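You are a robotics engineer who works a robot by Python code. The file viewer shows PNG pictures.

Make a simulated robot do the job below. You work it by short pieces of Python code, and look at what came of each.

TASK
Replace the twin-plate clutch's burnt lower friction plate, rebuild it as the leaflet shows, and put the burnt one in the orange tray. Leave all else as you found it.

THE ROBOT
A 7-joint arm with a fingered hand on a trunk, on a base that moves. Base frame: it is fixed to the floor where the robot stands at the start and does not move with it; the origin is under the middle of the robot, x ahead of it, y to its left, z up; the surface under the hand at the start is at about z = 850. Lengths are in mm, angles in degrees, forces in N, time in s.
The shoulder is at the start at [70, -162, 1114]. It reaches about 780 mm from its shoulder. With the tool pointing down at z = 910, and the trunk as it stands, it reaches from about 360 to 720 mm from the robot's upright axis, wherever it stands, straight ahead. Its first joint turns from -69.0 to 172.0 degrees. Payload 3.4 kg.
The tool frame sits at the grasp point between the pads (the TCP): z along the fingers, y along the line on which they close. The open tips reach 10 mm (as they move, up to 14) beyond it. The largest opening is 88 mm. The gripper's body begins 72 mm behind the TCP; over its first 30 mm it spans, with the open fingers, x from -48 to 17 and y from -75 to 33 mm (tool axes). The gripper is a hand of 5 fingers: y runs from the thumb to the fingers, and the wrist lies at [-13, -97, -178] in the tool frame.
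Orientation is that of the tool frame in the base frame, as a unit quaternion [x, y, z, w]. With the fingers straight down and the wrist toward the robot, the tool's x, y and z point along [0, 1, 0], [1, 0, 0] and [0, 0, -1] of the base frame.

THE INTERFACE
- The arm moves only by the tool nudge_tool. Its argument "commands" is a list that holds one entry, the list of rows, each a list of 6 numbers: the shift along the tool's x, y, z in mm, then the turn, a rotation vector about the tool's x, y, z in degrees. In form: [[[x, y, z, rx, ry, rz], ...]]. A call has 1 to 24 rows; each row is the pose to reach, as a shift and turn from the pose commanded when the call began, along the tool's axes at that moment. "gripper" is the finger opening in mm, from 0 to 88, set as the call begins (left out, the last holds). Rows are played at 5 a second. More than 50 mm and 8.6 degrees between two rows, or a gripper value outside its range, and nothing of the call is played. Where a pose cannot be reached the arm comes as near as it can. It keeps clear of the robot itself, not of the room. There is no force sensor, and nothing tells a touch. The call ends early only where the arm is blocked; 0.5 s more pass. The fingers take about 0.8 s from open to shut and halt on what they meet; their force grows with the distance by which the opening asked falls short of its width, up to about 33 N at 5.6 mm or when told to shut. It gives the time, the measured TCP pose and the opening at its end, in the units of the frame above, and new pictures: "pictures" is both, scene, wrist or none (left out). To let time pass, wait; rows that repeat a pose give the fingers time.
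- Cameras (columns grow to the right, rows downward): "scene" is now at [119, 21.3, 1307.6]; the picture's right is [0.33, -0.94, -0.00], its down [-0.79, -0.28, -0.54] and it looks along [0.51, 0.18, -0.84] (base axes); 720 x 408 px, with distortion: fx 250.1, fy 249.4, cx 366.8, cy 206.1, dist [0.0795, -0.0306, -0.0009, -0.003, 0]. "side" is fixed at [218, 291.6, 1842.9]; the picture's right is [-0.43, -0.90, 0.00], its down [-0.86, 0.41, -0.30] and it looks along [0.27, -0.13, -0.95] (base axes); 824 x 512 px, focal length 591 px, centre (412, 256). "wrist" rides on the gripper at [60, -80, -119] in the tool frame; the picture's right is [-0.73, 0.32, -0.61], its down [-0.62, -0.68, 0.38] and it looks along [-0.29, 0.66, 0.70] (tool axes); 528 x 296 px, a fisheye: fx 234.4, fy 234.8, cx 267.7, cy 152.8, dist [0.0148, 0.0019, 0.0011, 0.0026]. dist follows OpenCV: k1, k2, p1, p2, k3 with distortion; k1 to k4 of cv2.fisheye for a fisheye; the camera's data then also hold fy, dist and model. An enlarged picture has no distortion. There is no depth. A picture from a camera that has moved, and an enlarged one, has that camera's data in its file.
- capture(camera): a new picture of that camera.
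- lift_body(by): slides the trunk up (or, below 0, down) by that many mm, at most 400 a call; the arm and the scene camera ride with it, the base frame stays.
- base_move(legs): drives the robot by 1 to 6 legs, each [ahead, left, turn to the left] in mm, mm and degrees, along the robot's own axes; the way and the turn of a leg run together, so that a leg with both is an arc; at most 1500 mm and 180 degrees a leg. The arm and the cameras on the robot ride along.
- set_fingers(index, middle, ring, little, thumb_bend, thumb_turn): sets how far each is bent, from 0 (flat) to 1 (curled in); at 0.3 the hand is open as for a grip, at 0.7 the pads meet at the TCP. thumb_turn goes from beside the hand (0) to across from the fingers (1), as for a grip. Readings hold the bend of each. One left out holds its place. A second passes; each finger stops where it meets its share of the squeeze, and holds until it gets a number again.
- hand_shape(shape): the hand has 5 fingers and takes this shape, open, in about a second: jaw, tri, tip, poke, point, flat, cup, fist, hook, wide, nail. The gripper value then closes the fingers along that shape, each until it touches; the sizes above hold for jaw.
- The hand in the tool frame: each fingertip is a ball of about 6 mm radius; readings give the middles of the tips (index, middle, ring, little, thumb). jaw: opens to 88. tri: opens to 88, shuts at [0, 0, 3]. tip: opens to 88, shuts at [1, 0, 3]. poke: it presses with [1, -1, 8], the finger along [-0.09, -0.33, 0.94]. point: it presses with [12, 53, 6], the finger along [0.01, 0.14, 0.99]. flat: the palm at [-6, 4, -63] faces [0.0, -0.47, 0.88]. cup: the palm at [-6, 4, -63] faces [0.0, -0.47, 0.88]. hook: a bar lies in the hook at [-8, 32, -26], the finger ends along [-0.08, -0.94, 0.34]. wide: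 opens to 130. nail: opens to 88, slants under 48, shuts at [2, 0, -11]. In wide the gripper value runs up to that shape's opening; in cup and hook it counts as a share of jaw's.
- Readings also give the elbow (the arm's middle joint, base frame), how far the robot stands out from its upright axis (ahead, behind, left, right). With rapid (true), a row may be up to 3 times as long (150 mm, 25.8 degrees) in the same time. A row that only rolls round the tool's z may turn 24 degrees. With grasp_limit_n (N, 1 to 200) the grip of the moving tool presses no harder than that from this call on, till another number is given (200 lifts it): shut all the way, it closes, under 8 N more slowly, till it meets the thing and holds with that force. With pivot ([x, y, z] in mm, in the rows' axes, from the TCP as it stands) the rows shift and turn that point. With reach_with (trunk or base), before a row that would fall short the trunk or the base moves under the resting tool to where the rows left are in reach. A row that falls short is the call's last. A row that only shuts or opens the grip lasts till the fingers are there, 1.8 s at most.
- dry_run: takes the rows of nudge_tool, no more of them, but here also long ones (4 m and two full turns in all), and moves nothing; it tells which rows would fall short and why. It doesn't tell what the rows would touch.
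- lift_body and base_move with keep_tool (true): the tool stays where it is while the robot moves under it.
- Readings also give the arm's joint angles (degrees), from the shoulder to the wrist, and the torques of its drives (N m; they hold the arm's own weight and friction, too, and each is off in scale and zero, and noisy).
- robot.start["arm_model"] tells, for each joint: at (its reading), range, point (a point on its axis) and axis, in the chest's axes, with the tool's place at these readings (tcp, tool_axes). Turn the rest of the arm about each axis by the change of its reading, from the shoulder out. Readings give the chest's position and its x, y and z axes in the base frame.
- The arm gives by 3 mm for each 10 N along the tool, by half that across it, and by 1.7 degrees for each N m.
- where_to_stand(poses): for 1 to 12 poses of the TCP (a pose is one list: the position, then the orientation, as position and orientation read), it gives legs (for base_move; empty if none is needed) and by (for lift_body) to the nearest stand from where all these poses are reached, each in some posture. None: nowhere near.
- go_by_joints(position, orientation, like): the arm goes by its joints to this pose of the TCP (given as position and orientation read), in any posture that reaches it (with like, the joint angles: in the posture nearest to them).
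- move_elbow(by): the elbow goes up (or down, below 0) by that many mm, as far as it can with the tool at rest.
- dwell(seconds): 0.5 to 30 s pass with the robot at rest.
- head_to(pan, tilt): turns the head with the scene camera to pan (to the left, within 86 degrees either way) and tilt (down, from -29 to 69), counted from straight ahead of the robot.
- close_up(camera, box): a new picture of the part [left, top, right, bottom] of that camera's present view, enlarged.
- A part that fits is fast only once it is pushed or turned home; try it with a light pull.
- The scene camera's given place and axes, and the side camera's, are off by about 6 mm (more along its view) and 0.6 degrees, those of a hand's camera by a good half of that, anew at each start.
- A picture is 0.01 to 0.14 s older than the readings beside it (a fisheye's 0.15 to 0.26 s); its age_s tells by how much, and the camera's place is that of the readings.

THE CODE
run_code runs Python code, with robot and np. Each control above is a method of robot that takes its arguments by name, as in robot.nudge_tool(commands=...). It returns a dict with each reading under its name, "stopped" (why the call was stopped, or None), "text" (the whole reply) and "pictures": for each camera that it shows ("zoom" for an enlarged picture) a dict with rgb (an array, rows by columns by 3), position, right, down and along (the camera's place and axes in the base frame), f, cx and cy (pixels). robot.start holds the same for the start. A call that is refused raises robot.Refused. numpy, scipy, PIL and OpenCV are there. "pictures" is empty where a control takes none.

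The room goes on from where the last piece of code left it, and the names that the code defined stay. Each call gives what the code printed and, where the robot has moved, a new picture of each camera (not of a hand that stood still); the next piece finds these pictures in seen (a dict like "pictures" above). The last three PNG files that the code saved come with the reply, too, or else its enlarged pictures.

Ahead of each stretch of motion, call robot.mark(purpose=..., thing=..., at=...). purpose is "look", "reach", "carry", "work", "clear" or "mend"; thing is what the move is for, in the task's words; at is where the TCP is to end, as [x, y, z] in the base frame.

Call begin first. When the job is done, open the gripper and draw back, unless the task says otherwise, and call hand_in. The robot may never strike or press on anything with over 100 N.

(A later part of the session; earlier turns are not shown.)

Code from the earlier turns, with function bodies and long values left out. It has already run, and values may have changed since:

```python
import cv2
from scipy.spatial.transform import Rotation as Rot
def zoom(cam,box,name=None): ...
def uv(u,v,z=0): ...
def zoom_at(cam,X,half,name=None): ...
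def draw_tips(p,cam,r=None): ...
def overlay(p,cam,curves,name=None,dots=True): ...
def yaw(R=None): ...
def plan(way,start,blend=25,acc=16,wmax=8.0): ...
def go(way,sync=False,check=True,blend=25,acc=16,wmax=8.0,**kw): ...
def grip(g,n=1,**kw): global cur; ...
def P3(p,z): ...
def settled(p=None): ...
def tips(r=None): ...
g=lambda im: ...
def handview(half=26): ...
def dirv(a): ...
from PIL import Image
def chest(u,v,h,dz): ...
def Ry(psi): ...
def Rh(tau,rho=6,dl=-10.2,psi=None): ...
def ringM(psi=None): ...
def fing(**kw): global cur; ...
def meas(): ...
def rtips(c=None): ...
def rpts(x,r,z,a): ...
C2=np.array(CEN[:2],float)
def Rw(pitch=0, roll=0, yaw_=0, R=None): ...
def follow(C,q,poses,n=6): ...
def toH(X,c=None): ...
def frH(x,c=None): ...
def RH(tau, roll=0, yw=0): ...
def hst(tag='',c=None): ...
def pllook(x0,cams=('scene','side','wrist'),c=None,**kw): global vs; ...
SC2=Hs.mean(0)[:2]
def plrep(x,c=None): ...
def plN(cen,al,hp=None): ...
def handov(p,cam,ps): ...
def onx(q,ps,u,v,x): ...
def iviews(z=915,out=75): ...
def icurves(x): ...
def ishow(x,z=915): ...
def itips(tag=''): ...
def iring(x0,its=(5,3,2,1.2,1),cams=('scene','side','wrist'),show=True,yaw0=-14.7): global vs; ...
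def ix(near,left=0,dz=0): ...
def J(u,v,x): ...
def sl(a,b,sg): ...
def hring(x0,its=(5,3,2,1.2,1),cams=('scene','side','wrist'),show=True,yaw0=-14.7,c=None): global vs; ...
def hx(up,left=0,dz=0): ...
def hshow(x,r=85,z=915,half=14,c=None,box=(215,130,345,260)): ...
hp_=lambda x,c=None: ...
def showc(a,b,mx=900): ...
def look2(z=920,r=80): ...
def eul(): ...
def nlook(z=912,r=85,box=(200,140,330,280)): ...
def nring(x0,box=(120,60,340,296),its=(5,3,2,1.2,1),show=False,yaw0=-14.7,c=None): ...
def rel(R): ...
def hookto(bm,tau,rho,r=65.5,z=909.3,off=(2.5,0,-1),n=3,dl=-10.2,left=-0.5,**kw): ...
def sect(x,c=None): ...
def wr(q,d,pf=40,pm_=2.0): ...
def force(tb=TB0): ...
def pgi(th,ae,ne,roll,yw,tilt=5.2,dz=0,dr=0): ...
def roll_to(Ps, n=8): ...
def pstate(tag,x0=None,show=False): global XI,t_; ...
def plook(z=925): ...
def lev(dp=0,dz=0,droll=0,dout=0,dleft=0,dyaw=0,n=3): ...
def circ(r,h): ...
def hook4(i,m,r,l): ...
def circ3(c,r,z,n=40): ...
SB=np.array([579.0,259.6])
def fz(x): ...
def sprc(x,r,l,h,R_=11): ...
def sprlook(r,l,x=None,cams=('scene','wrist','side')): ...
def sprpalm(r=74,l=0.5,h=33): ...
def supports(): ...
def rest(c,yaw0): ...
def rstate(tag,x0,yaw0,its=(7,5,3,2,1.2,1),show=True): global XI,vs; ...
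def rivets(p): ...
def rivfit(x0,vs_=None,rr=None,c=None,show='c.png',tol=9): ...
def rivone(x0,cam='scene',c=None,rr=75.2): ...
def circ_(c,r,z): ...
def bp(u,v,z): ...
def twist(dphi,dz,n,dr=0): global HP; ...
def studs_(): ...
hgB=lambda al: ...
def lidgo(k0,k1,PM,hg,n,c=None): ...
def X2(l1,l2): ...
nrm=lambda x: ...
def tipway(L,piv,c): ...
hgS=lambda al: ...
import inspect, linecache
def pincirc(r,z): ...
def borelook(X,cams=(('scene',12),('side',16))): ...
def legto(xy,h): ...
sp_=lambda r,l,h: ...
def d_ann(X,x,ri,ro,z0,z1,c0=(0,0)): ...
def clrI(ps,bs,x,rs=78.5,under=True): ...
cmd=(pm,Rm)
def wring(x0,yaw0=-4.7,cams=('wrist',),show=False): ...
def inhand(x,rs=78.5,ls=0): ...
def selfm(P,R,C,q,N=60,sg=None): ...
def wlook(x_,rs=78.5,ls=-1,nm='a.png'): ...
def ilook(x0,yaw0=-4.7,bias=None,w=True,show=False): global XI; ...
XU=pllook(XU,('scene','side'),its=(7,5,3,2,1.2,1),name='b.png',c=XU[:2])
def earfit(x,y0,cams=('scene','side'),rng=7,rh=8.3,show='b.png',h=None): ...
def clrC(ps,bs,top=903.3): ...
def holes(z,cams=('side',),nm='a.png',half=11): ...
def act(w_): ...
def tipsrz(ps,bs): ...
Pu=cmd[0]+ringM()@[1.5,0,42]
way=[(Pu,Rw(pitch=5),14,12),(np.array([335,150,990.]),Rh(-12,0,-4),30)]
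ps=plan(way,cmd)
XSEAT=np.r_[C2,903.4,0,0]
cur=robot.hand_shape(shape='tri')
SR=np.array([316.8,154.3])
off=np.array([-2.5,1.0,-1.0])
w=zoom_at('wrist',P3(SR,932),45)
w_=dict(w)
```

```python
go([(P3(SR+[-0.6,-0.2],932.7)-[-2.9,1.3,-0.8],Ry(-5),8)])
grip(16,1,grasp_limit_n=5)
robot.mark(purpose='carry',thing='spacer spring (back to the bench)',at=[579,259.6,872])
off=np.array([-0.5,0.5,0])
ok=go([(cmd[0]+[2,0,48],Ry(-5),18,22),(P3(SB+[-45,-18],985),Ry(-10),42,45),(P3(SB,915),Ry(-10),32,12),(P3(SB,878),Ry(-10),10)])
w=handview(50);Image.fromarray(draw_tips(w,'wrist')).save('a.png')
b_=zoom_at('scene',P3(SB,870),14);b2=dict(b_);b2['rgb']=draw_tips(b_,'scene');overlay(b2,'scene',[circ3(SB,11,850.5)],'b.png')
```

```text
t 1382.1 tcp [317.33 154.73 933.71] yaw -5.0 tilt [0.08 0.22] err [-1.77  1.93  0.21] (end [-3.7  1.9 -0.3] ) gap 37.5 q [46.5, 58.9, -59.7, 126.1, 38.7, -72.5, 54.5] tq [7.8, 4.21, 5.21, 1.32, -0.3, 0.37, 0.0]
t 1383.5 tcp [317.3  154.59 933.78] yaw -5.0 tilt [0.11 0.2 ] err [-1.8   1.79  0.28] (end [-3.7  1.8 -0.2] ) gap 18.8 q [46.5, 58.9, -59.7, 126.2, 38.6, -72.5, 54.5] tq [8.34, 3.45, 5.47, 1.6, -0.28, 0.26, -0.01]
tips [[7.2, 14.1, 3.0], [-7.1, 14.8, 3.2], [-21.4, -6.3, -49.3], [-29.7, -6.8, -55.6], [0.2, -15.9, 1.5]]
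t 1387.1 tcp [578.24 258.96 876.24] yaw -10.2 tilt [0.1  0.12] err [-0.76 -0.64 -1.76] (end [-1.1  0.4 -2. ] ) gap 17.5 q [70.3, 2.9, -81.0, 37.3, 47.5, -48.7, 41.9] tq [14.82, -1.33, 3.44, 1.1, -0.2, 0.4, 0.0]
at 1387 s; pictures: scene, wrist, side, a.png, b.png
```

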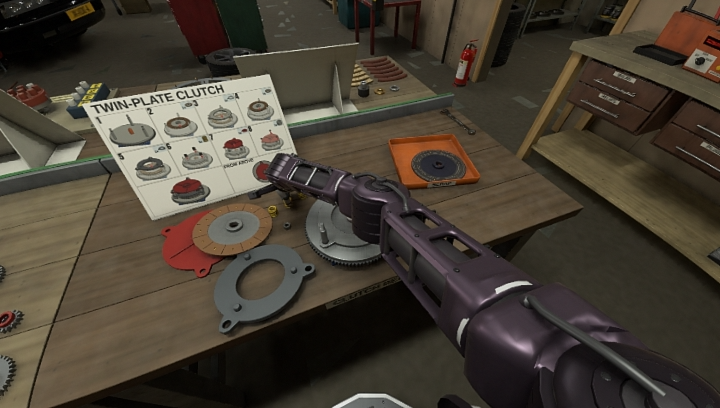

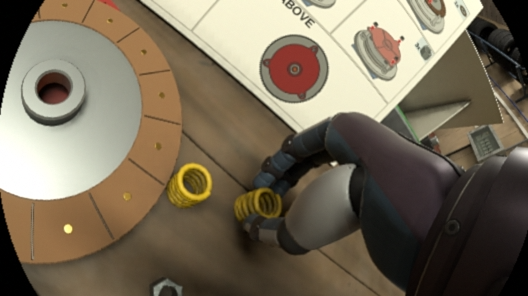

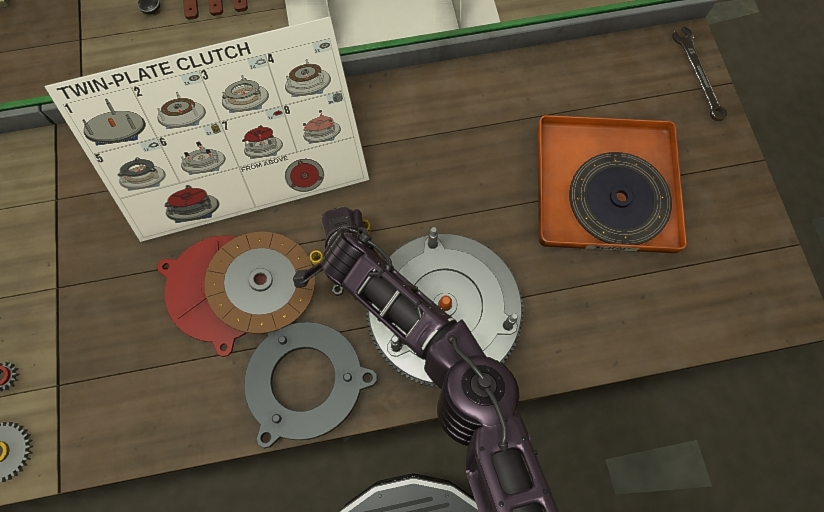

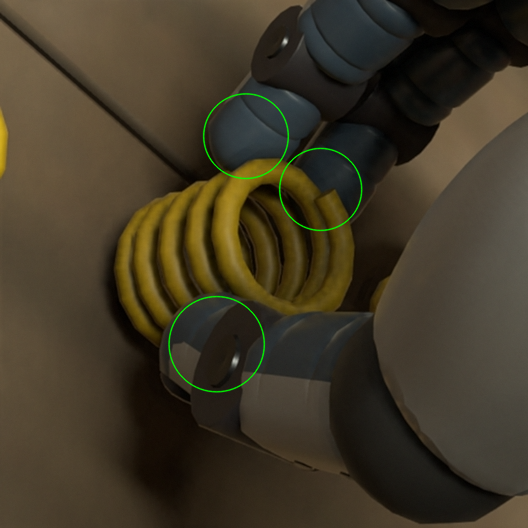

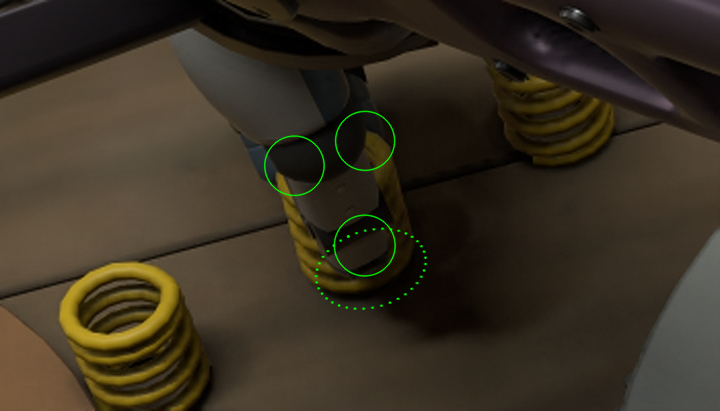

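```python
ok=go([(cmd[0]+[0,0,-4.2],cmd[1],3)],acc=4)
robot.mark(purpose='clear',thing='spacer spring',at=[565,275,960])
grip(40,1,grasp_limit_n=200)
ok=go([(cmd[0]+[0,0,35],cmd[1],16,10),(np.array([545,290,985.]),Ry(8),35)])
XU=nrm(pllook(XU,('scene','side','wrist'),its=(7,5,3,2,1.2,1),c=XU[:2]))
xw=nrm(pllook(XU,('wrist',),its=(5,3,2,1.2,1),c=XU[:2],name=None))
a1=zoom_at('side',[575,450,865],95);Image.fromarray(g(a1['rgb'])).save('a.png')
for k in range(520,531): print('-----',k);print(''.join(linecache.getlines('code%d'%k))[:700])
```

```text
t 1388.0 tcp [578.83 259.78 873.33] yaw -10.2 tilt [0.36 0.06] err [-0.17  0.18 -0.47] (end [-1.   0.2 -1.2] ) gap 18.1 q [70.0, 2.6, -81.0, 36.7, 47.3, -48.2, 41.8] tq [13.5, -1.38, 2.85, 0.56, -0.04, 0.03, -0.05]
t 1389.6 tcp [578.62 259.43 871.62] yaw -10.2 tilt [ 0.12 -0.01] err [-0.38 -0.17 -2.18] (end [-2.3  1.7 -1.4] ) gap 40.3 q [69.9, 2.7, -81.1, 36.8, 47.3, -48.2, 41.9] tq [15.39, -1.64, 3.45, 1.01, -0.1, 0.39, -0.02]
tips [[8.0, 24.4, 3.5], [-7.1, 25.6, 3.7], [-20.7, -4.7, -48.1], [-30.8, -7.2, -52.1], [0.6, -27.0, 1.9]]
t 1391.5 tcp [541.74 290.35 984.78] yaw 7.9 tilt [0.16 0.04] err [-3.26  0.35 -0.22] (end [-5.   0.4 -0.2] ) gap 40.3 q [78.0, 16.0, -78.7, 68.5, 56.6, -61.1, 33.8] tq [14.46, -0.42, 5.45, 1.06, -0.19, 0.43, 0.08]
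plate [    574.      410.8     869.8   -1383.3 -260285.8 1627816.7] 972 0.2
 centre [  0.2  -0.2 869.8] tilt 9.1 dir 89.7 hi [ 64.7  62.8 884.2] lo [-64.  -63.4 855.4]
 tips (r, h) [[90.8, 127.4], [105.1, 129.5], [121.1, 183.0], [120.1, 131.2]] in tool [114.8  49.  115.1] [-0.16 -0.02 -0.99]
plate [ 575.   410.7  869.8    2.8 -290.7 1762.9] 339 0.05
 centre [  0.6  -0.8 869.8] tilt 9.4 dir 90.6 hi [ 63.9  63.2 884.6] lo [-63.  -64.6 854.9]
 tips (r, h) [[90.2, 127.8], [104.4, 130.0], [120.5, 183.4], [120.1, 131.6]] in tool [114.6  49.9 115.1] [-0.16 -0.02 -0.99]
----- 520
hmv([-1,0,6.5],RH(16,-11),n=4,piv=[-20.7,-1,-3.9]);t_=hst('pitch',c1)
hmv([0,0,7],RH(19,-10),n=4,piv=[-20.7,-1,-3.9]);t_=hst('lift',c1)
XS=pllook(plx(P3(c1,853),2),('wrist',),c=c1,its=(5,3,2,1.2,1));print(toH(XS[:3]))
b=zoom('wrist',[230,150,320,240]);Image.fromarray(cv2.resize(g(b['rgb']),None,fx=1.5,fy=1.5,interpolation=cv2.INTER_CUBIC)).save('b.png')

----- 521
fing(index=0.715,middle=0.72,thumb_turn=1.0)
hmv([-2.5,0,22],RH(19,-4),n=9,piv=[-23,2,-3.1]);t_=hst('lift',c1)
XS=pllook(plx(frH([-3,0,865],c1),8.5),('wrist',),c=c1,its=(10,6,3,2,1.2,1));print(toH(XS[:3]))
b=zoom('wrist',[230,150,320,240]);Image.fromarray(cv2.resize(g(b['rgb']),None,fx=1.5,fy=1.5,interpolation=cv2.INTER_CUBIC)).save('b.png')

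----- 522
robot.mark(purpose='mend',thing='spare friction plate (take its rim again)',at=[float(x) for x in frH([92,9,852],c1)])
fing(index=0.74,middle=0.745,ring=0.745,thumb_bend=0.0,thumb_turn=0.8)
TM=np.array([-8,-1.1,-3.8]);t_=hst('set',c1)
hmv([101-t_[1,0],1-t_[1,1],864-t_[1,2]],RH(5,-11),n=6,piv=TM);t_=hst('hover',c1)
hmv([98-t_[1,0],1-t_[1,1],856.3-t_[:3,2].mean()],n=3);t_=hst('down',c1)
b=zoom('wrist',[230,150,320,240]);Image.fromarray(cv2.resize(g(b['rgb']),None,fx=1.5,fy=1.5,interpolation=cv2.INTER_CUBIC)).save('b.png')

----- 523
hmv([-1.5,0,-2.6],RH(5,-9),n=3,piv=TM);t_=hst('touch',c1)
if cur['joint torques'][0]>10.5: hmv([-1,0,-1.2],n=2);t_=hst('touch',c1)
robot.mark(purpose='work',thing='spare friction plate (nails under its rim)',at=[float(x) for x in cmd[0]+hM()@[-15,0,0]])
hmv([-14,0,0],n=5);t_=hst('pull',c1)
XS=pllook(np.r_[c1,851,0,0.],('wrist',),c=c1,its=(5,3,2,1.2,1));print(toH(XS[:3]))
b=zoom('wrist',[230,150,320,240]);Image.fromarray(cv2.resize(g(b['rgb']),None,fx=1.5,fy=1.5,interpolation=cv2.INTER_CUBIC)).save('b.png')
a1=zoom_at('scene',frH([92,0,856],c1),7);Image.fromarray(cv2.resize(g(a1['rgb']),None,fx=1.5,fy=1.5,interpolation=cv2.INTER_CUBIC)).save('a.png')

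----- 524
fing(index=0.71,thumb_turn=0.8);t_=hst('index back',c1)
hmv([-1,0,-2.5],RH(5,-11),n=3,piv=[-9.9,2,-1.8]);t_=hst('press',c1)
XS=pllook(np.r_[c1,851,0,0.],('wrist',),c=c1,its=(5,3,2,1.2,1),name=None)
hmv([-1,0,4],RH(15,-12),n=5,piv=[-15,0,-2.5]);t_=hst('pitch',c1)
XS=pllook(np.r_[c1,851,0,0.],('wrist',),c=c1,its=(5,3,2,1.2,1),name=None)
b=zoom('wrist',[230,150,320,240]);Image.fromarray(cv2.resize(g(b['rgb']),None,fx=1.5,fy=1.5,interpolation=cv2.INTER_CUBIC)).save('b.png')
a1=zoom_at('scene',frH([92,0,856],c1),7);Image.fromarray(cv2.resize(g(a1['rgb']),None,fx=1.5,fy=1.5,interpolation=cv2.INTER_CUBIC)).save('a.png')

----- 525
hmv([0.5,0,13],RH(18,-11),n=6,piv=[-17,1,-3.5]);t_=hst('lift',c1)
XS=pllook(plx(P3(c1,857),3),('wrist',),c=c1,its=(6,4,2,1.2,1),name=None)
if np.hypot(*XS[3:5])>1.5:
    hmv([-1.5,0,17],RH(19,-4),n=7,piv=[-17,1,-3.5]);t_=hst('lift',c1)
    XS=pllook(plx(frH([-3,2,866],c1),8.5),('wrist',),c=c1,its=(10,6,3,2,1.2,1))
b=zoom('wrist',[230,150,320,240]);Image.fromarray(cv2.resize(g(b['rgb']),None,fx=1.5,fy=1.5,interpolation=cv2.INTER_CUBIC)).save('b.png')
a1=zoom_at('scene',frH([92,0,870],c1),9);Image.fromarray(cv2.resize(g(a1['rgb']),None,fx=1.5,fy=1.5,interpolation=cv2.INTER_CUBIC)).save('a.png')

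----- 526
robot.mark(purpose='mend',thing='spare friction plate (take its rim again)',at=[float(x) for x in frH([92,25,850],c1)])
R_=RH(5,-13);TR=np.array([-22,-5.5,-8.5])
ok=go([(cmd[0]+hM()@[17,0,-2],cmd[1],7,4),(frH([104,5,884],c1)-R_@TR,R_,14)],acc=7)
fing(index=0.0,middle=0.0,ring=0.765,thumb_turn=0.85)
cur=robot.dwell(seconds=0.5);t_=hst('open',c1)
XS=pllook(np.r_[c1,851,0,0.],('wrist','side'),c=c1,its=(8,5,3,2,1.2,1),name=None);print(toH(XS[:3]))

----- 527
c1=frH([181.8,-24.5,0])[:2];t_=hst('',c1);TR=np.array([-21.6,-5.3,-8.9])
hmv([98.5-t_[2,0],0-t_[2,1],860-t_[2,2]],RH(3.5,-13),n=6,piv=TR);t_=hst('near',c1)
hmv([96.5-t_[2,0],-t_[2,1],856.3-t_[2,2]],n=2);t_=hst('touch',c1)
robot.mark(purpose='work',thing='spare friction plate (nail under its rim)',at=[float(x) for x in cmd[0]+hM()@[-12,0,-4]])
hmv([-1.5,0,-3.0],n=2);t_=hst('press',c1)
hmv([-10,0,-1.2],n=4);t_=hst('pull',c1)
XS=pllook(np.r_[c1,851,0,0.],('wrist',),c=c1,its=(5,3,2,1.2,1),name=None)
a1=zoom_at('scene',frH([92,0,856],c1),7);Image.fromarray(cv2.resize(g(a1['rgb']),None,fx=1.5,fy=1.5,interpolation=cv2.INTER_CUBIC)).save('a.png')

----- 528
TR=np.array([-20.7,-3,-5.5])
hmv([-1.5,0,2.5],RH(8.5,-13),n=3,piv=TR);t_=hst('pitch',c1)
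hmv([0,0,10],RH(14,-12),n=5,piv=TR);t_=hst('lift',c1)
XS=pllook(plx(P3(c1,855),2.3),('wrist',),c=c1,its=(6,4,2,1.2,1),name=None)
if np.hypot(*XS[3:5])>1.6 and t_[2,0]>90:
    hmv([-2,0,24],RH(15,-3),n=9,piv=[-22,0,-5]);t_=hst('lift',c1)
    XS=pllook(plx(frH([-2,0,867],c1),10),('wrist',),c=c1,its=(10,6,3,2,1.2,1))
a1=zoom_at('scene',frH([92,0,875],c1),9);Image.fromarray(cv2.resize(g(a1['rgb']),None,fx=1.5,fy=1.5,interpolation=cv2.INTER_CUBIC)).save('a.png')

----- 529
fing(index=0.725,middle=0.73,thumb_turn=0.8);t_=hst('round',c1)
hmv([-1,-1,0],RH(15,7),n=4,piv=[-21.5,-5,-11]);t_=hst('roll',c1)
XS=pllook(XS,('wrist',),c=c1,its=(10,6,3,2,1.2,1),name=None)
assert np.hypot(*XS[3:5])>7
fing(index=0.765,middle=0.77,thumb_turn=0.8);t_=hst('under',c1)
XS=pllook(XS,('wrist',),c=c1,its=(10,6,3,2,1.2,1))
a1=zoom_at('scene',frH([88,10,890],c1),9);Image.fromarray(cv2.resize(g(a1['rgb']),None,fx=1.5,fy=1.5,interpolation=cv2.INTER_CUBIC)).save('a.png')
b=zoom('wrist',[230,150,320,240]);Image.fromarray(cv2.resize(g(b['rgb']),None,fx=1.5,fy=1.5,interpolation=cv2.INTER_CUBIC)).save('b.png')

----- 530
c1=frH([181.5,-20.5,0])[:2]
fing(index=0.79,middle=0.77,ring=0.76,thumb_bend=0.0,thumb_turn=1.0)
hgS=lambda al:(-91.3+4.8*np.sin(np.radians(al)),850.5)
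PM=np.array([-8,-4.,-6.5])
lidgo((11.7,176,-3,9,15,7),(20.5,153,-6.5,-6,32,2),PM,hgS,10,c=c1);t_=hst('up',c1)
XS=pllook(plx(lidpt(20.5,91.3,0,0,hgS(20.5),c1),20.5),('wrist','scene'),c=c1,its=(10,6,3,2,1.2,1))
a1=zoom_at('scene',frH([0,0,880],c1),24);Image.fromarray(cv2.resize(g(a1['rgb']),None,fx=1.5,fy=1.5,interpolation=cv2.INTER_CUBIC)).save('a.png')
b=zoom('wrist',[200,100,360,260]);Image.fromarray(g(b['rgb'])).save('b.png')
at 1392 s; pictures: scene, wrist, side, a.png
```

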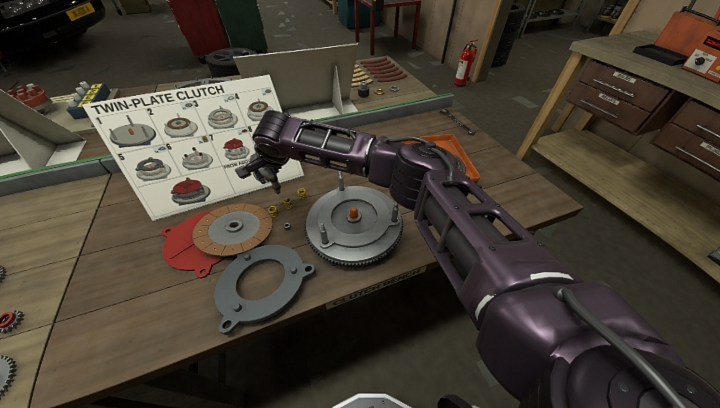

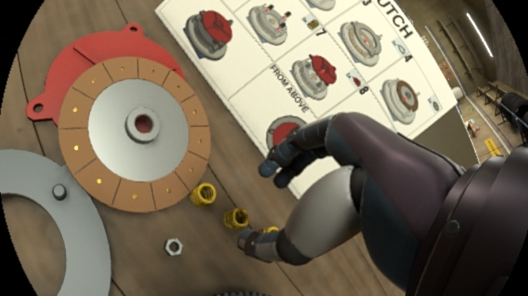

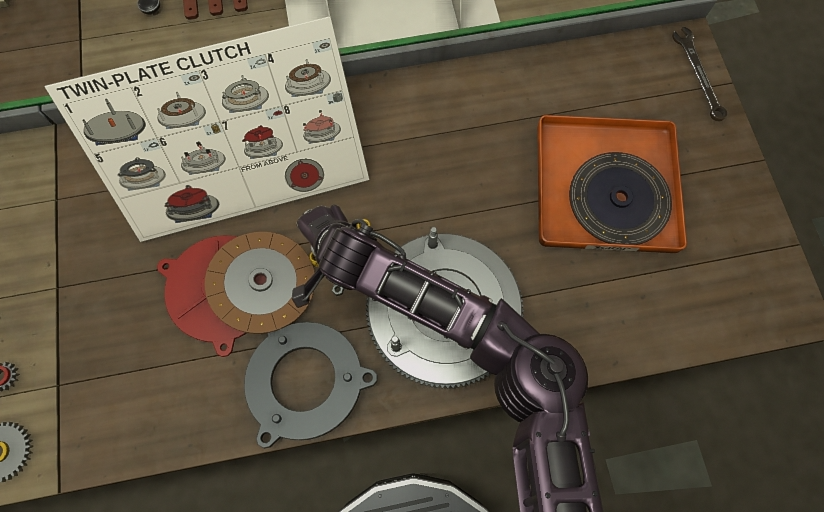

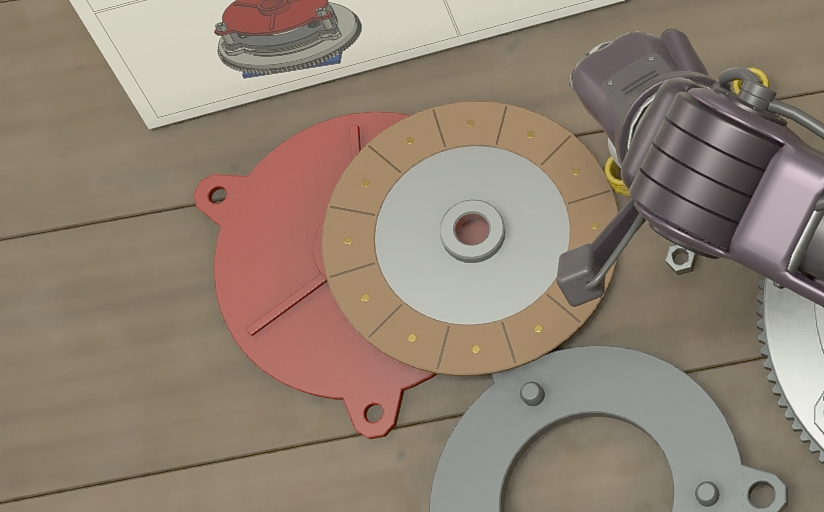

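```python
CU=np.array([574.5,410.8]);PMt=np.array([-8,-4.,-6.5])
def RHp(hp,tau,roll=0,yw=0): return Rot.from_rotvec(np.radians(-roll)*dirv(hp)).as_matrix()@Ry(hp+yw)@Rot.from_euler('X',tau,degrees=True).as_matrix()
def hp_(c,hp,x,l,z): return P3(c,z)+x*dirv(hp)+l*dirv(hp+90)
def pickposes(hp):
    return [(hp_(CU,hp,x,0,z)-RHp(hp,t)@PMt,RHp(hp,t)) for x,z,t in ((110,930,12),(100,868,14),(85,872,15),(56,898,32),(68,1006,22))]
def placeposes(hp):
    return [(hp_(C2,hp,x,l,z)-RHp(hp,t,0,y)@PMt,RHp(hp,t,0,y)) for x,l,z,t,y in ((-45,10,1140,22,14),(-58,10,1055,22,14),(5,15,1020,25,13),(52,3,962,29,10),(70,0,935,22,3),(102,0,919,20,0))]
qq=np.array(cur['joint angles'],float);res=[]
import time;t0=time.time()
for hp in (105,):
  for u in (420,470,520,570):
    for h in (-13.5,5,25,45):
      for dz in (30,100,170):
        C=chest(u,-64,h,dz);pk=pickposes(hp);pl=placeposes(45.3)
        o=follow(C,qq,[pk[0]]+pk+pl,n=2);m=[x[0] for x in o]
        res.append((min(m),hp,u,h,dz,m))
res.sort(key=lambda r:-r[0])
for r in res[:14]: print(r)
res.sort(key=lambda r:-min(r[5][:5]))
print()
for r in res[:8]: print(r)
print(time.time()-t0)
```

```text
(7, 105, 470, -13.5, 170, [16, 11, 12, 11, 16, 7, 12, 20, 24, 28, 32])
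(3, 105, 420, -13.5, 100, [7, 4, 5, 3, 7, 7, 11, 18, 22, 26, 29])
(2, 105, 420, -13.5, 30, [9, 7, 8, 5, 6, 2, 6, 13, 19, 23, 26])
(1, 105, 470, -13.5, 100, [18, 16, 17, 14, 16, 1, 5, 13, 20, 24, 28])
(1, 105, 520, -13.5, 170, [25, 22, 23, 21, 22, 1, 7, 17, 23, 28, 32])
(-4, 105, 470, -13.5, 30, [19, 18, 19, 14, 11, -4, 0, 8, 15, 20, 25])
(-4, 105, 570, -13.5, 170, [28, 29, 28, 24, 23, -4, 2, 14, 21, 27, 32])
(-4, 105, 570, 25, 170, [34, 37, 38, 26, 20, -4, 4, 11, 25, 34, 37])
(-5, 105, 520, -13.5, 100, [25, 25, 26, 21, 19, -5, -1, 9, 17, 23, 27])
(-10, 105, 520, -13.5, 30, [22, 24, 24, 19, 14, -10, -6, 2, 12, 18, 23])
(-10, 105, 520, 25, 170, [35, 37, 37, 26, 22, -10, 5, 12, 23, 28, 31])
(-11, 105, 420, 5, 170, [30, 30, 31, 24, 24, -11, -4, 11, 19, 27, 31])
(-11, 105, 570, -13.5, 100, [27, 28, 27, 23, 20, -11, -7, 4, 14, 21, 26])
(-15, 105, 570, -13.5, 30, [23, 25, 25, 21, 15, -15, -11, -3, 8, 15, 20])

(-15, 105, 570, 45, 170, [32, 36, 41, 34, 25, -15, -12, -2, 10, 17, 18])
(-17, 105, 470, 5, 170, [32, 33, 33, 25, 25, -17, -6, 12, 18, 27, 32])
(-20, 105, 420, 25, 170, [35, 36, 36, 27, 25, -20, 0, 8, 13, 20, 24])
(-20, 105, 520, 5, 170, [33, 34, 33, 26, 25, -20, -6, 15, 19, 26, 34])
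(-22, 105, 570, 5, 170, [33, 34, 34, 26, 25, -22, -6, 19, 23, 28, 34])
(-11, 105, 420, 5, 170, [30, 30, 31, 24, 24, -11, -4, 11, 19, 27, 31])
(-16, 105, 470, 25, 170, [35, 37, 37, 27, 24, -16, 4, 14, 17, 23, 27])
(-4, 105, 570, -13.5, 170, [28, 29, 28, 24, 23, -4, 2, 14, 21, 27, 32])
10.939957857131958
at 1392 s; pictures: none, as the robot has not moved
```

```python
def placeposes(hp):
    return [(hp_(C2,hp,x,l,z)-RHp(hp,t,0,y)@PMt,RHp(hp,t,0,y)) for x,l,z,t,y in ((20,25,1122,22,20),(-45,10,1105,22,14),(-62,10,1057,22,14),(5,15,1020,25,13),(52,3,962,29,10),(70,0,935,22,3),(102,0,919,20,0))]
res=[]
for u in (440,480,520):
  for v in (-64,-95):
    for h in (-20,-13.5,-5):
      for dz in (100,170,240):
        C=chest(u,v,h,dz);pk=pickposes(105);pl=placeposes(45.3)
        o=follow(C,qq,[pk[0]]+pk+pl,n=2);m=[x[0] for x in o]
        res.append((min(m),u,v,h,dz,m,o[1][1].tolist(),o[6][1].tolist()))
res.sort(key=lambda r:-r[0])
for r in res[:8]: print(r)
print()
for r in [r for r in res if r[4]==100][:6]: print(r)
```

```text
(13, 480, -64, -5, 240, [26, 19, 20, 21, 24, 16, 13, 17, 24, 28, 33, 38], [61.0, -4.0, -104.0, 34.0, 108.0, -53.0, -81.0], [106.0, 90.0, -117.0, 123.0, 92.0, -68.0, -33.0])
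(13, 520, -64, -13.5, 240, [21, 13, 14, 16, 22, 18, 16, 19, 25, 28, 33, 37], [59.0, -10.0, -105.0, 28.0, 109.0, -56.0, -88.0], [107.0, 80.0, -120.0, 115.0, 97.0, -65.0, -41.0])
(12, 520, -95, -5, 240, [27, 20, 21, 25, 24, 14, 12, 16, 24, 29, 34, 39], [61.0, -3.0, -105.0, 26.0, 116.0, -56.0, -92.0], [106.0, 89.0, -117.0, 112.0, 97.0, -69.0, -44.0])
(11, 520, -64, -20, 170, [15, 11, 12, 11, 16, 16, 12, 14, 20, 24, 28, 32], [69.0, -12.0, -108.0, 43.0, 110.0, -59.0, -78.0], [123.0, 68.0, -127.0, 112.0, 109.0, -69.0, -42.0])
(11, 520, -64, -5, 240, [31, 28, 29, 27, 26, 12, 11, 16, 24, 28, 34, 39], [62.0, 5.0, -106.0, 48.0, 107.0, -50.0, -77.0], [103.0, 95.0, -113.0, 118.0, 95.0, -70.0, -43.0])
(10, 480, -64, -13.5, 170, [18, 13, 14, 13, 18, 15, 10, 12, 19, 24, 28, 32], [69.0, -10.0, -108.0, 43.0, 110.0, -57.0, -74.0], [126.0, 75.0, -127.0, 120.0, 104.0, -71.0, -32.0])
(9, 520, -95, -13.5, 170, [21, 15, 16, 16, 18, 13, 9, 11, 18, 23, 28, 32], [70.0, -8.0, -110.0, 37.0, 117.0, -59.0, -84.0], [125.0, 74.0, -128.0, 109.0, 108.0, -72.0, -44.0])
(8, 440, -64, -13.5, 100, [12, 9, 10, 8, 11, 14, 9, 10, 16, 21, 25, 29], [78.0, -14.0, -108.0, 45.0, 114.0, -61.0, -68.0], [139.0, 66.0, -131.0, 121.0, 115.0, -72.0, -27.0])

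(8, 440, -64, -13.5, 100, [12, 9, 10, 8, 11, 14, 9, 10, 16, 21, 25, 29], [78.0, -14.0, -108.0, 45.0, 114.0, -61.0, -68.0], [139.0, 66.0, -131.0, 121.0, 115.0, -72.0, -27.0])
(8, 520, -95, -20, 100, [13, 10, 11, 9, 10, 11, 8, 10, 15, 20, 24, 28], [79.0, -13.0, -111.0, 41.0, 122.0, -64.0, -80.0], [134.0, 59.0, -132.0, 102.0, 121.0, -73.0, -48.0])
(7, 480, -95, -13.5, 100, [16, 13, 14, 12, 12, 11, 7, 8, 14, 20, 24, 28], [79.0, -10.0, -111.0, 42.0, 121.0, -62.0, -76.0], [139.0, 66.0, -133.0, 110.0, 117.0, -74.0, -38.0])
(6, 480, -64, -20, 100, [10, 8, 9, 6, 10, 14, 10, 11, 17, 21, 25, 29], [78.0, -15.0, -108.0, 47.0, 114.0, -62.0, -71.0], [136.0, 61.0, -130.0, 114.0, 119.0, -71.0, -37.0])
(6, 520, -64, -20, 100, [17, 16, 16, 14, 15, 10, 6, 8, 14, 20, 24, 28], [81.0, -7.0, -111.0, 58.0, 116.0, -58.0, -70.0], [138.0, 65.0, -133.0, 110.0, 119.0, -75.0, -44.0])
(4, 480, -64, -13.5, 100, [20, 18, 19, 15, 17, 10, 4, 5, 12, 19, 24, 28], [81.0, -5.0, -111.0, 58.0, 116.0, -57.0, -65.0], [143.0, 71.0, -134.0, 118.0, 115.0, -77.0, -34.0])
at 1392 s; pictures: none, as the robot has not moved
```

```python
HP=108.0
tgt=uv(455,-70)[:2];leg=legto(tgt,-13.5);d_=np.r_[tgt-np.array(cur['robot x, y, heading'][:2]),0];print(leg,d_)
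PMe=np.array([-8,-2.5,-4.])
Ph=frH([112,3,945],CU)-RH(8)@PMe
robot.mark(purpose='reach',thing='upper friction plate (by its rim)',at=[float(x) for x in frH([90,3,868],CU)])
fing(index=0.755,middle=0.75,ring=0.735,little=0.0,thumb_bend=0.0,thumb_turn=0.7)
ok=go([(Ph-d_+[0,0,12],RH(8),35)],acc=12)
cur=robot.base_move(legs=[leg]);print(cur['stopped'],cur['robot x, y, heading'],cur['time']);cmd=settled();print(cmd[0],yaw(cmd[1]),cur['joint angles'],cur['elbow'])
XU=nrm(pllook(XU,('scene','side','wrist'),its=(7,5,3,2,1.2,1),c=CU))
xw=nrm(pllook(XU,('wrist',),its=(5,3,2,1.2,1),c=CU,name=None));t_=hst('hover',CU)
```

```text
[116.0, 51.4, 0.4] [124.86  22.42   0.  ]
1392.8 bend [0.75, 0.75, 0.81, 0.72, 0.14, 0.67] tips [[4.6, -4.0, -3.2], [-7.9, -2.4, -4.0], [-21.2, -7.3, -20.9], [40.3, -61.4, -11.2]] None
t 1396.6 tcp [402.24 494.25 951.38] yaw 107.7 tilt [ 2.31 -7.54] err [-1.74  0.93 -1.31] (end [-2.68  1.48 -0.29] ) gap 55.1 q [79.9, -6.1, -89.1, 58.5, 105.8, -71.4, -61.9] tq [13.23, -1.24, 4.68, 0.42, 0.36, 0.2, 0.01]
None [38.2, 454.6, -13.6] 1398.2
[528.33 519.82 950.63] 108.07919678731223 [79.9, -6.1, -89.0, 58.5, 105.8, -71.4, -61.9] [375.0, 273.5, 1165.4]
plate [   574.7    411.1    868.6   -836.  -40599.4 252849.7] 589 0.18
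 centre [  0.2  -0.3 868.6] tilt 9.1 dir 88.8 hi [ 85.2 -30.2 883. ] lo [-85.   29.2 854.1]
 tips (r, h) [[126.1, 68.4], [127.3, 68.1], [130.5, 66.9], [84.0, 97.0]] in tool [ -10.8 -105.1   97.4] [ 0.05 -0.28 -0.96]
plate [   575.3    410.2    864.8   3622.6 -63179.7 379006.4] 154 0.05
 centre [ -0.8  -0.6 864.8] tilt 9.5 dir 93.3 hi [ 86.2 -23.7 879.9] lo [-87.9  22.2 849.8]
 tips (r, h) [[128.3, 70.6], [129.5, 70.4], [132.6, 69.3], [86.7, 99.4]] in tool [ -11.1 -105.5  101.3] [ 0.04 -0.29 -0.95]
hover t 1398.2 err [-0.3  0.2 -0. ] bend [0.75, 0.75, 0.73, 0.0, 0.05, 0.66] tq [13.32, -2.01, 5.22, 0.45, 0.41, 0.11]
   tips [[114.1, 15.0, 954.3], [115.8, 2.5, 954.9], [118.2, -11.8, 954.8], [56.1, 49.8, 972.7]] tool [[4.6, -4.0, -3.2], [-7.9, -2.4, -4.0], [-22.2, 0.0, -4.3], [39.4, -64.0, -13.3]]
at 1398 s; pictures: scene, wrist, side
```

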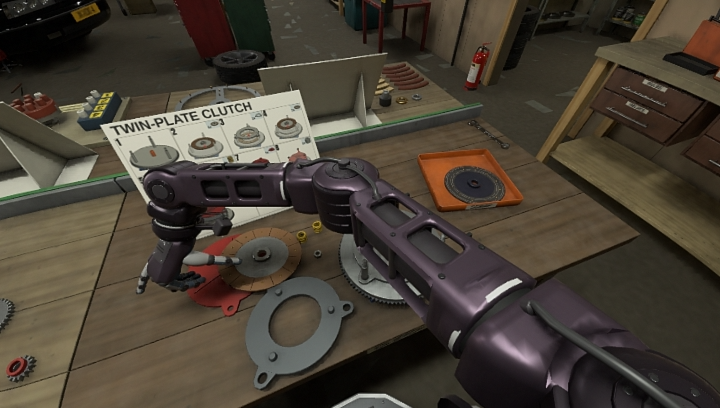

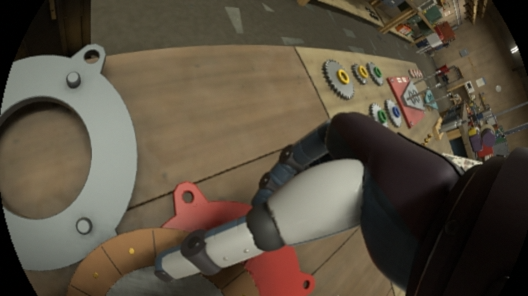

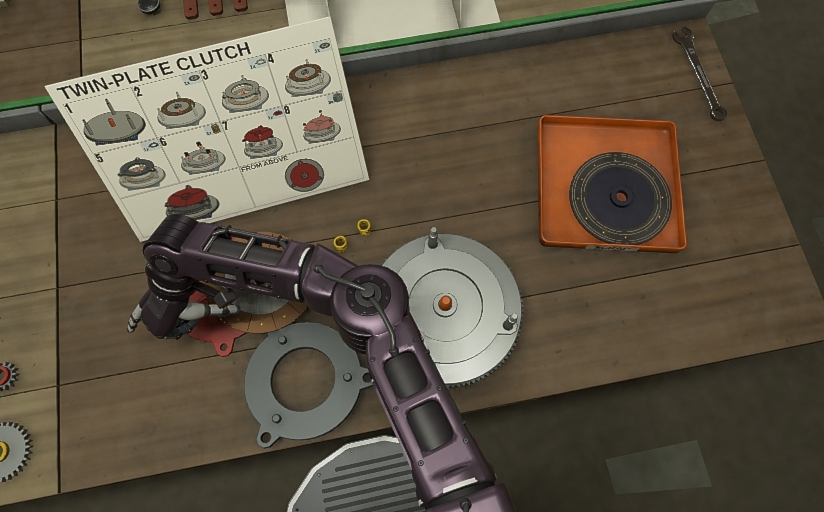

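```python
XU=nrm(np.r_[574.8,410.7,865.5,plN([0,0,0],9.3,hp=90.5)[3:]])
ok=go(tipway([((106,3,895),RH(9),22),((103,3,873),RH(10),8)],PMe,CU),acc=8)
t_=hst('beside',CU)
xw=nrm(pllook(XU,('wrist',),its=(6,3,2,1.2,1),c=CU))
p=zoom_at('scene',frH([92,0,872],CU),12);p2=dict(p,rgb=g(p['rgb']));p2['rgb']=draw_tips(p2,'scene');im=overlay(p2,'scene',[rpts(XU,91.3,0,np.linspace(0,6.28,400)),circ3(SC2,27,872.2),circ3(SC2,95,857.5,300)]);Image.fromarray(cv2.resize(im,None,fx=1.5,fy=1.5,interpolation=cv2.INTER_CUBIC)).save('a.png')
b=zoom('wrist',[210,150,340,260]);Image.fromarray(cv2.resize(g(b['rgb']),None,fx=1.5,fy=1.5,interpolation=cv2.INTER_CUBIC)).save('b.png')
```

```text
t 1400.1 tcp [531.3  505.38 869.45] yaw 107.9 tilt [ 3.09 -9.58] err [-0.36 -1.66  0.82] (end [-0.06 -1.34  0.07] ) gap 55.5 q [71.5, -8.3, -91.6, 49.8, 100.5, -67.8, -69.3] tq [12.9, -3.07, 4.33, 0.38, 0.39, 0.08, -0.06]
beside t 1400.1 err [-1.4  0.7  0.4] bend [0.75, 0.75, 0.73, 0.0, 0.04, 0.66] tq [12.9, -3.07, 4.33, 0.38, 0.39, 0.08]
   tips [[100.0, 16.3, 872.9], [101.7, 3.8, 873.4], [104.1, -10.5, 873.3], [42.0, 50.0, 893.1]] tool [[4.6, -4.0, -3.2], [-7.9, -2.4, -4.0], [-22.2, 0.0, -4.3], [38.2, -64.7, -12.8]]
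plate [ 573.8  408.9  866.4   27.3 -428.1 2653.6] 125 0.05
 centre [ -1.6   1.3 866.4] tilt 9.2 dir 93.7 hi [ 85.7 -21.1 881. ] lo [-89.   23.3 851.9]
 tips (r, h) [[102.6, -8.7], [103.2, -9.0], [106.1, -10.0], [67.2, 21.5]] in tool [ -10.5 -102.9   21.1] [ 0.04 -0.33 -0.94]
at 1400 s; pictures: scene, wrist, side, c.png, a.png, b.png
```

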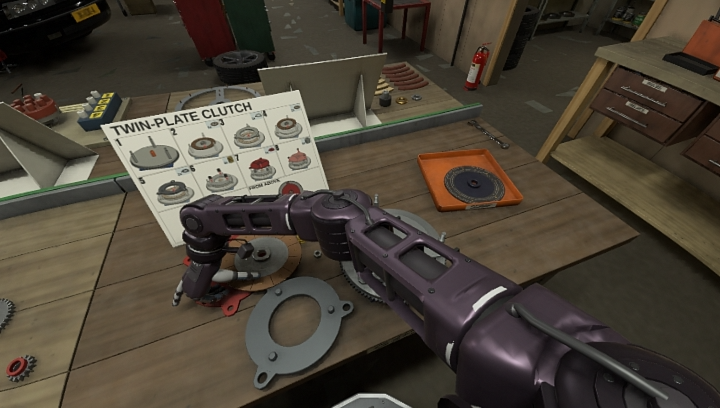

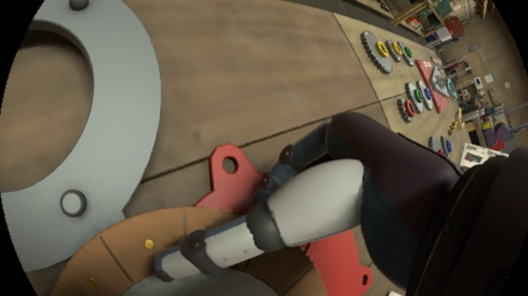

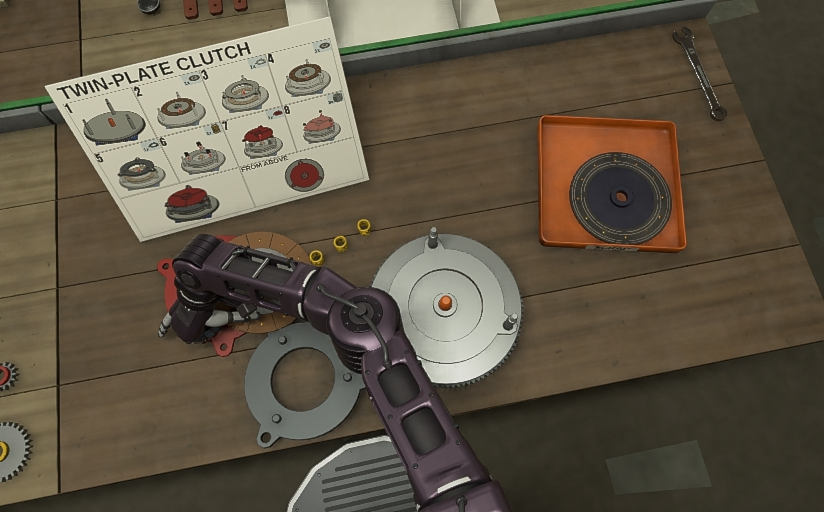

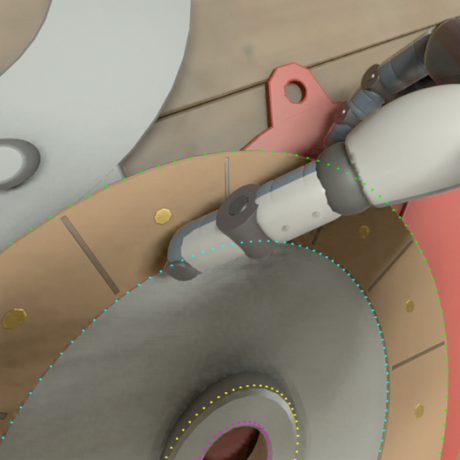

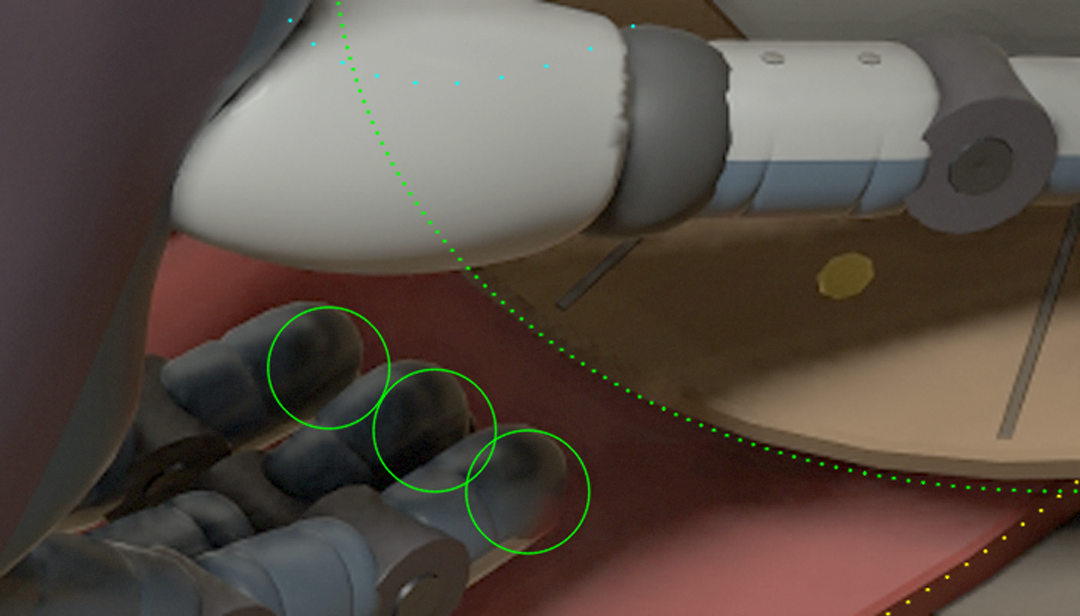

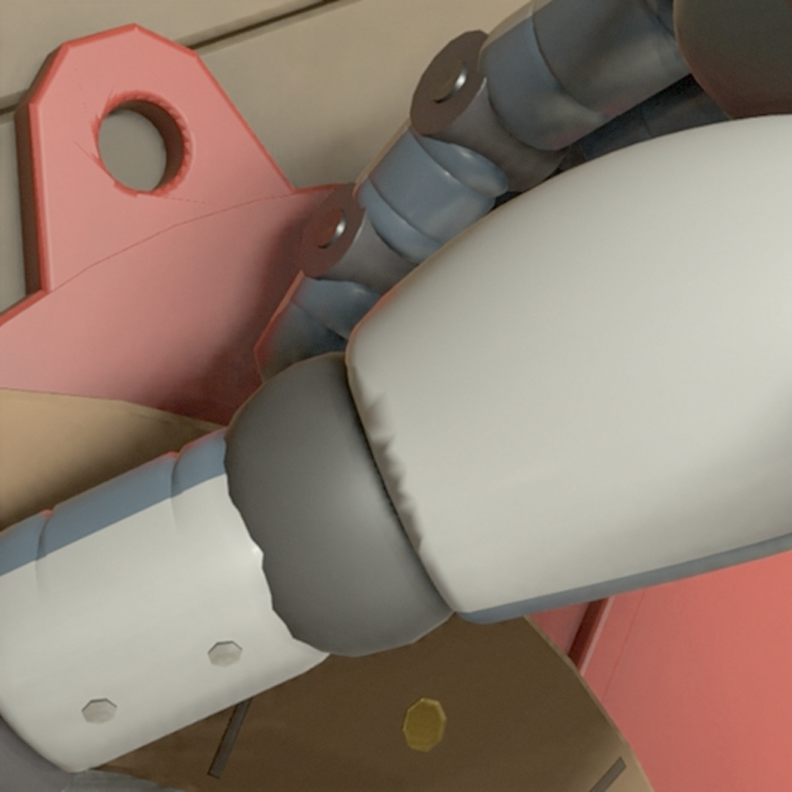

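```python
robot.mark(purpose='work',thing='upper friction plate (fingers under its rim, raise it)',at=[float(x) for x in frH([72,0,885],CU)])
o_=np.array([-1.3,0.7,0.4])
ok=go(tipway([(np.array([95,2,871.0])-o_,RH(9),5),(np.array([80,1,870.8])-o_,RH(9),6),(np.array([76,0,878])-o_,RH(13,1),4),(np.array([73,-1,886])-o_,RH(18,2),4)],PMe,CU),acc=4)
t_=hst('under',CU)
XU=nrm(pllook(plN(frH([-2,0,874],CU),14,hp=105),('scene','wrist'),its=(10,6,3,2,1.2,1),c=CU))
p=zoom_at('scene',frH([30,0,880],CU),40);Image.fromarray(g(p['rgb'])).save('a.png')
```

```text
t 1402.6 tcp [546.01 479.64 881.14] yaw 107.4 tilt [  7.46 -16.37] err [ 0.66 -1.02  0.39] (end [-0.75 -0.85 -0.45] ) gap 57.9 q [76.2, -6.6, -96.5, 54.1, 97.8, -67.4, -64.6] tq [14.71, -1.71, 4.86, 0.41, 0.23, 0.14, -0.01]
under t 1402.6 err [-0.9  0.4 -0. ] bend [0.74, 0.74, 0.73, 0.0, 0.03, 0.66] tq [14.71, -1.71, 4.86, 0.41, 0.23, 0.14]
   tips [[74.8, 11.3, 882.4], [73.5, -1.2, 885.6], [76.4, -16.0, 884.3], [17.0, 45.8, 911.6]] tool [[4.7, -0.3, -1.9], [-7.9, -2.4, -4.0], [-22.6, 0.9, -3.2], [38.2, -64.7, -12.8]]
plate [ 578.   401.5  876.5   88.7 -229.1  989.1] 400 0.11
 centre [-10.   -0.4 876.5] tilt 14.0 dir 111.2 hi [ 78.5   4.5 898.5] lo [-98.4  -5.7 854.5]
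 tips (r, h) [[84.4, -14.7], [83.1, -11.2], [87.1, -12.9], [58.0, 27.0]] in tool [ -6.6 -78.8  30.6] [-0.05 -0.53 -0.85]
at 1403 s; pictures: scene, wrist, side, c.png, a.png
```

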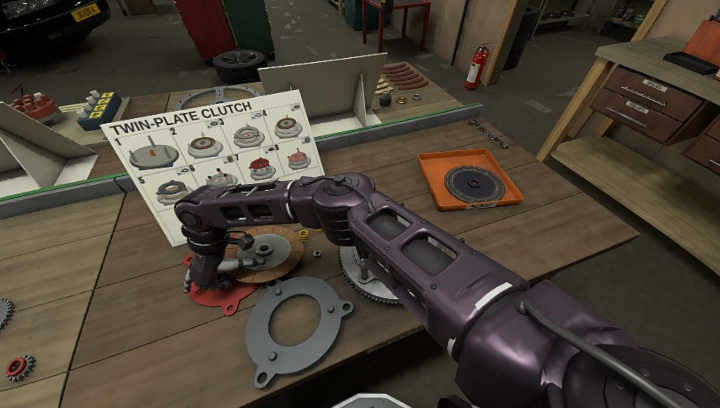

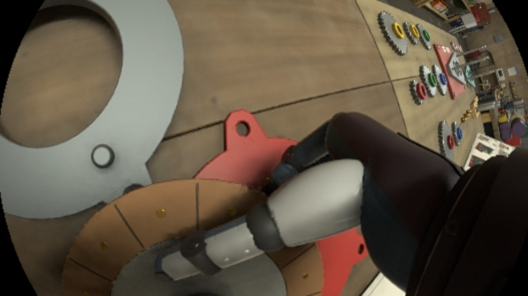

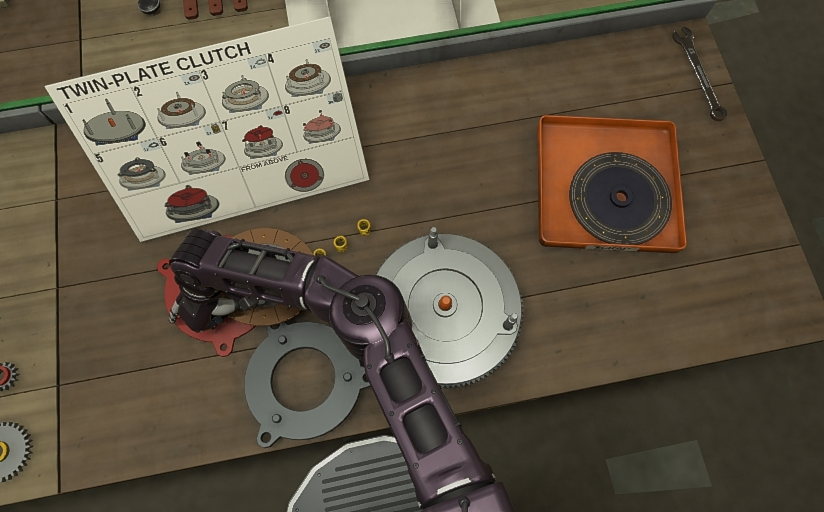

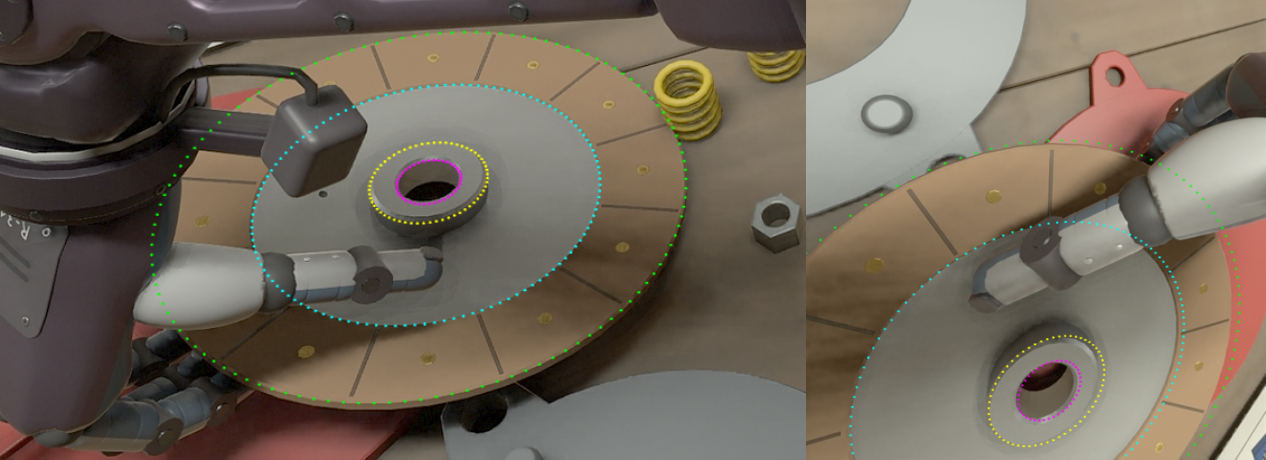

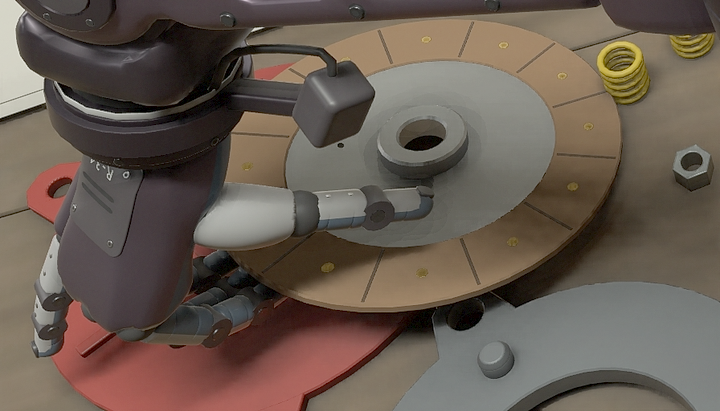

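```python
fing(index=0.785,middle=0.77,ring=0.755,thumb_bend=0.0,thumb_turn=1.0)
PM=np.array([-8,-4.,-6.5]);p0=toH(cmd[0]+cmd[1]@PM,CU);print(p0)
hg=np.array([-97.5,850.5]);d=p0[[0,2]]-hg;L_=np.hypot(*d);a0=np.degrees(np.arctan2(d[1],d[0]));print(L_,a0)
W=[(np.array([hg[0]+L*np.cos(np.radians(a)),l,hg[1]+L*np.sin(np.radians(a))]),R,s_) for a,L,l,R,s_ in((a0+3,L_-0.5,p0[1]-1,RH(25,2),4),(19.5,L_-1,p0[1]-3,RH(32,2),4))]
ok=go(tipway(W,PM,CU),acc=4,wmax=4);t_=hst('up',CU)
XU=nrm(pllook(plN(frH([-13,0,886],CU),21.5,hp=108),('scene','wrist'),its=(10,6,3,2,1.2,1),c=CU))
xw=nrm(pllook(XU,('wrist',),its=(6,3,2,1.2,1),c=CU,name=None))
p=zoom_at('scene',frH([10,0,885],CU),42);Image.fromarray(g(p['rgb'])).save('a.png')
```

```text
1404.2 bend [0.78, 0.76, 0.75, 0.0, 0.0, 0.98] tips [[4.0, -7.1, -8.4], [-8.1, -3.7, -7.7], [-23.0, -2.3, -7.7], [1.7, -66.2, -6.2]] None
[ 73.65  -1.6  888.44]
175.30071205366028 12.499135463089187
t 1407.1 tcp [550.82 472.97 901.67] yaw 106.7 tilt [ 11.14 -28.08] err [-0.07 -0.35  0.9 ] (end [ 0.2  -1.22  0.62] ) gap 41.8 q [81.3, -11.5, -101.6, 54.4, 91.8, -72.2, -55.8] tq [12.76, -1.83, 4.74, -0.15, 0.18, 0.07, 0.01]
up t 1407.1 err [-0.8  0.2  0.8] bend [0.79, 0.78, 0.75, 0.0, 0.0, 0.98] tq [12.76, -1.83, 4.74, -0.15, 0.18, 0.07]
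   tips [[63.6, 7.6, 913.8], [65.2, -4.0, 912.2], [68.1, -19.4, 910.2], [13.0, 6.5, 941.6]] tool [[3.8, -8.6, -9.3], [-7.7, -6.1, -8.4], [-23.0, -2.3, -7.7], [1.7, -66.2, -6.2]]
plate [   583.8    385.6    866.8   1501.8 -14105.6  90798. ] 560 0.17
 centre [-26.8  -1.  866.8] tilt 8.9 dir 96.1 hi [ 61.5 -19.6 880.8] lo [-115.    17.9  852.7]
 tips (r, h) [[96.8, 33.1], [97.9, 30.9], [102.2, 28.0], [50.9, 68.2]] in tool [ -2.9 -60.5  78.6] [-0.01 -0.65 -0.76]
plate [ 584.   384.5  864.2   15.7 -669.4 4744.1] 303 0.06
 centre [-28.   -0.9 864.2] tilt 8.0 dir 91.3 hi [ 58.5 -27.1 876.9] lo [-114.6   25.   851.4]
 tips (r, h) [[97.6, 37.3], [98.9, 34.9], [103.3, 32.0], [51.2, 71.5]] in tool [ -2.6 -60.1  81.4] [ 0.   -0.64 -0.77]
at 1407 s; pictures: scene, wrist, side, c.png, a.png
```

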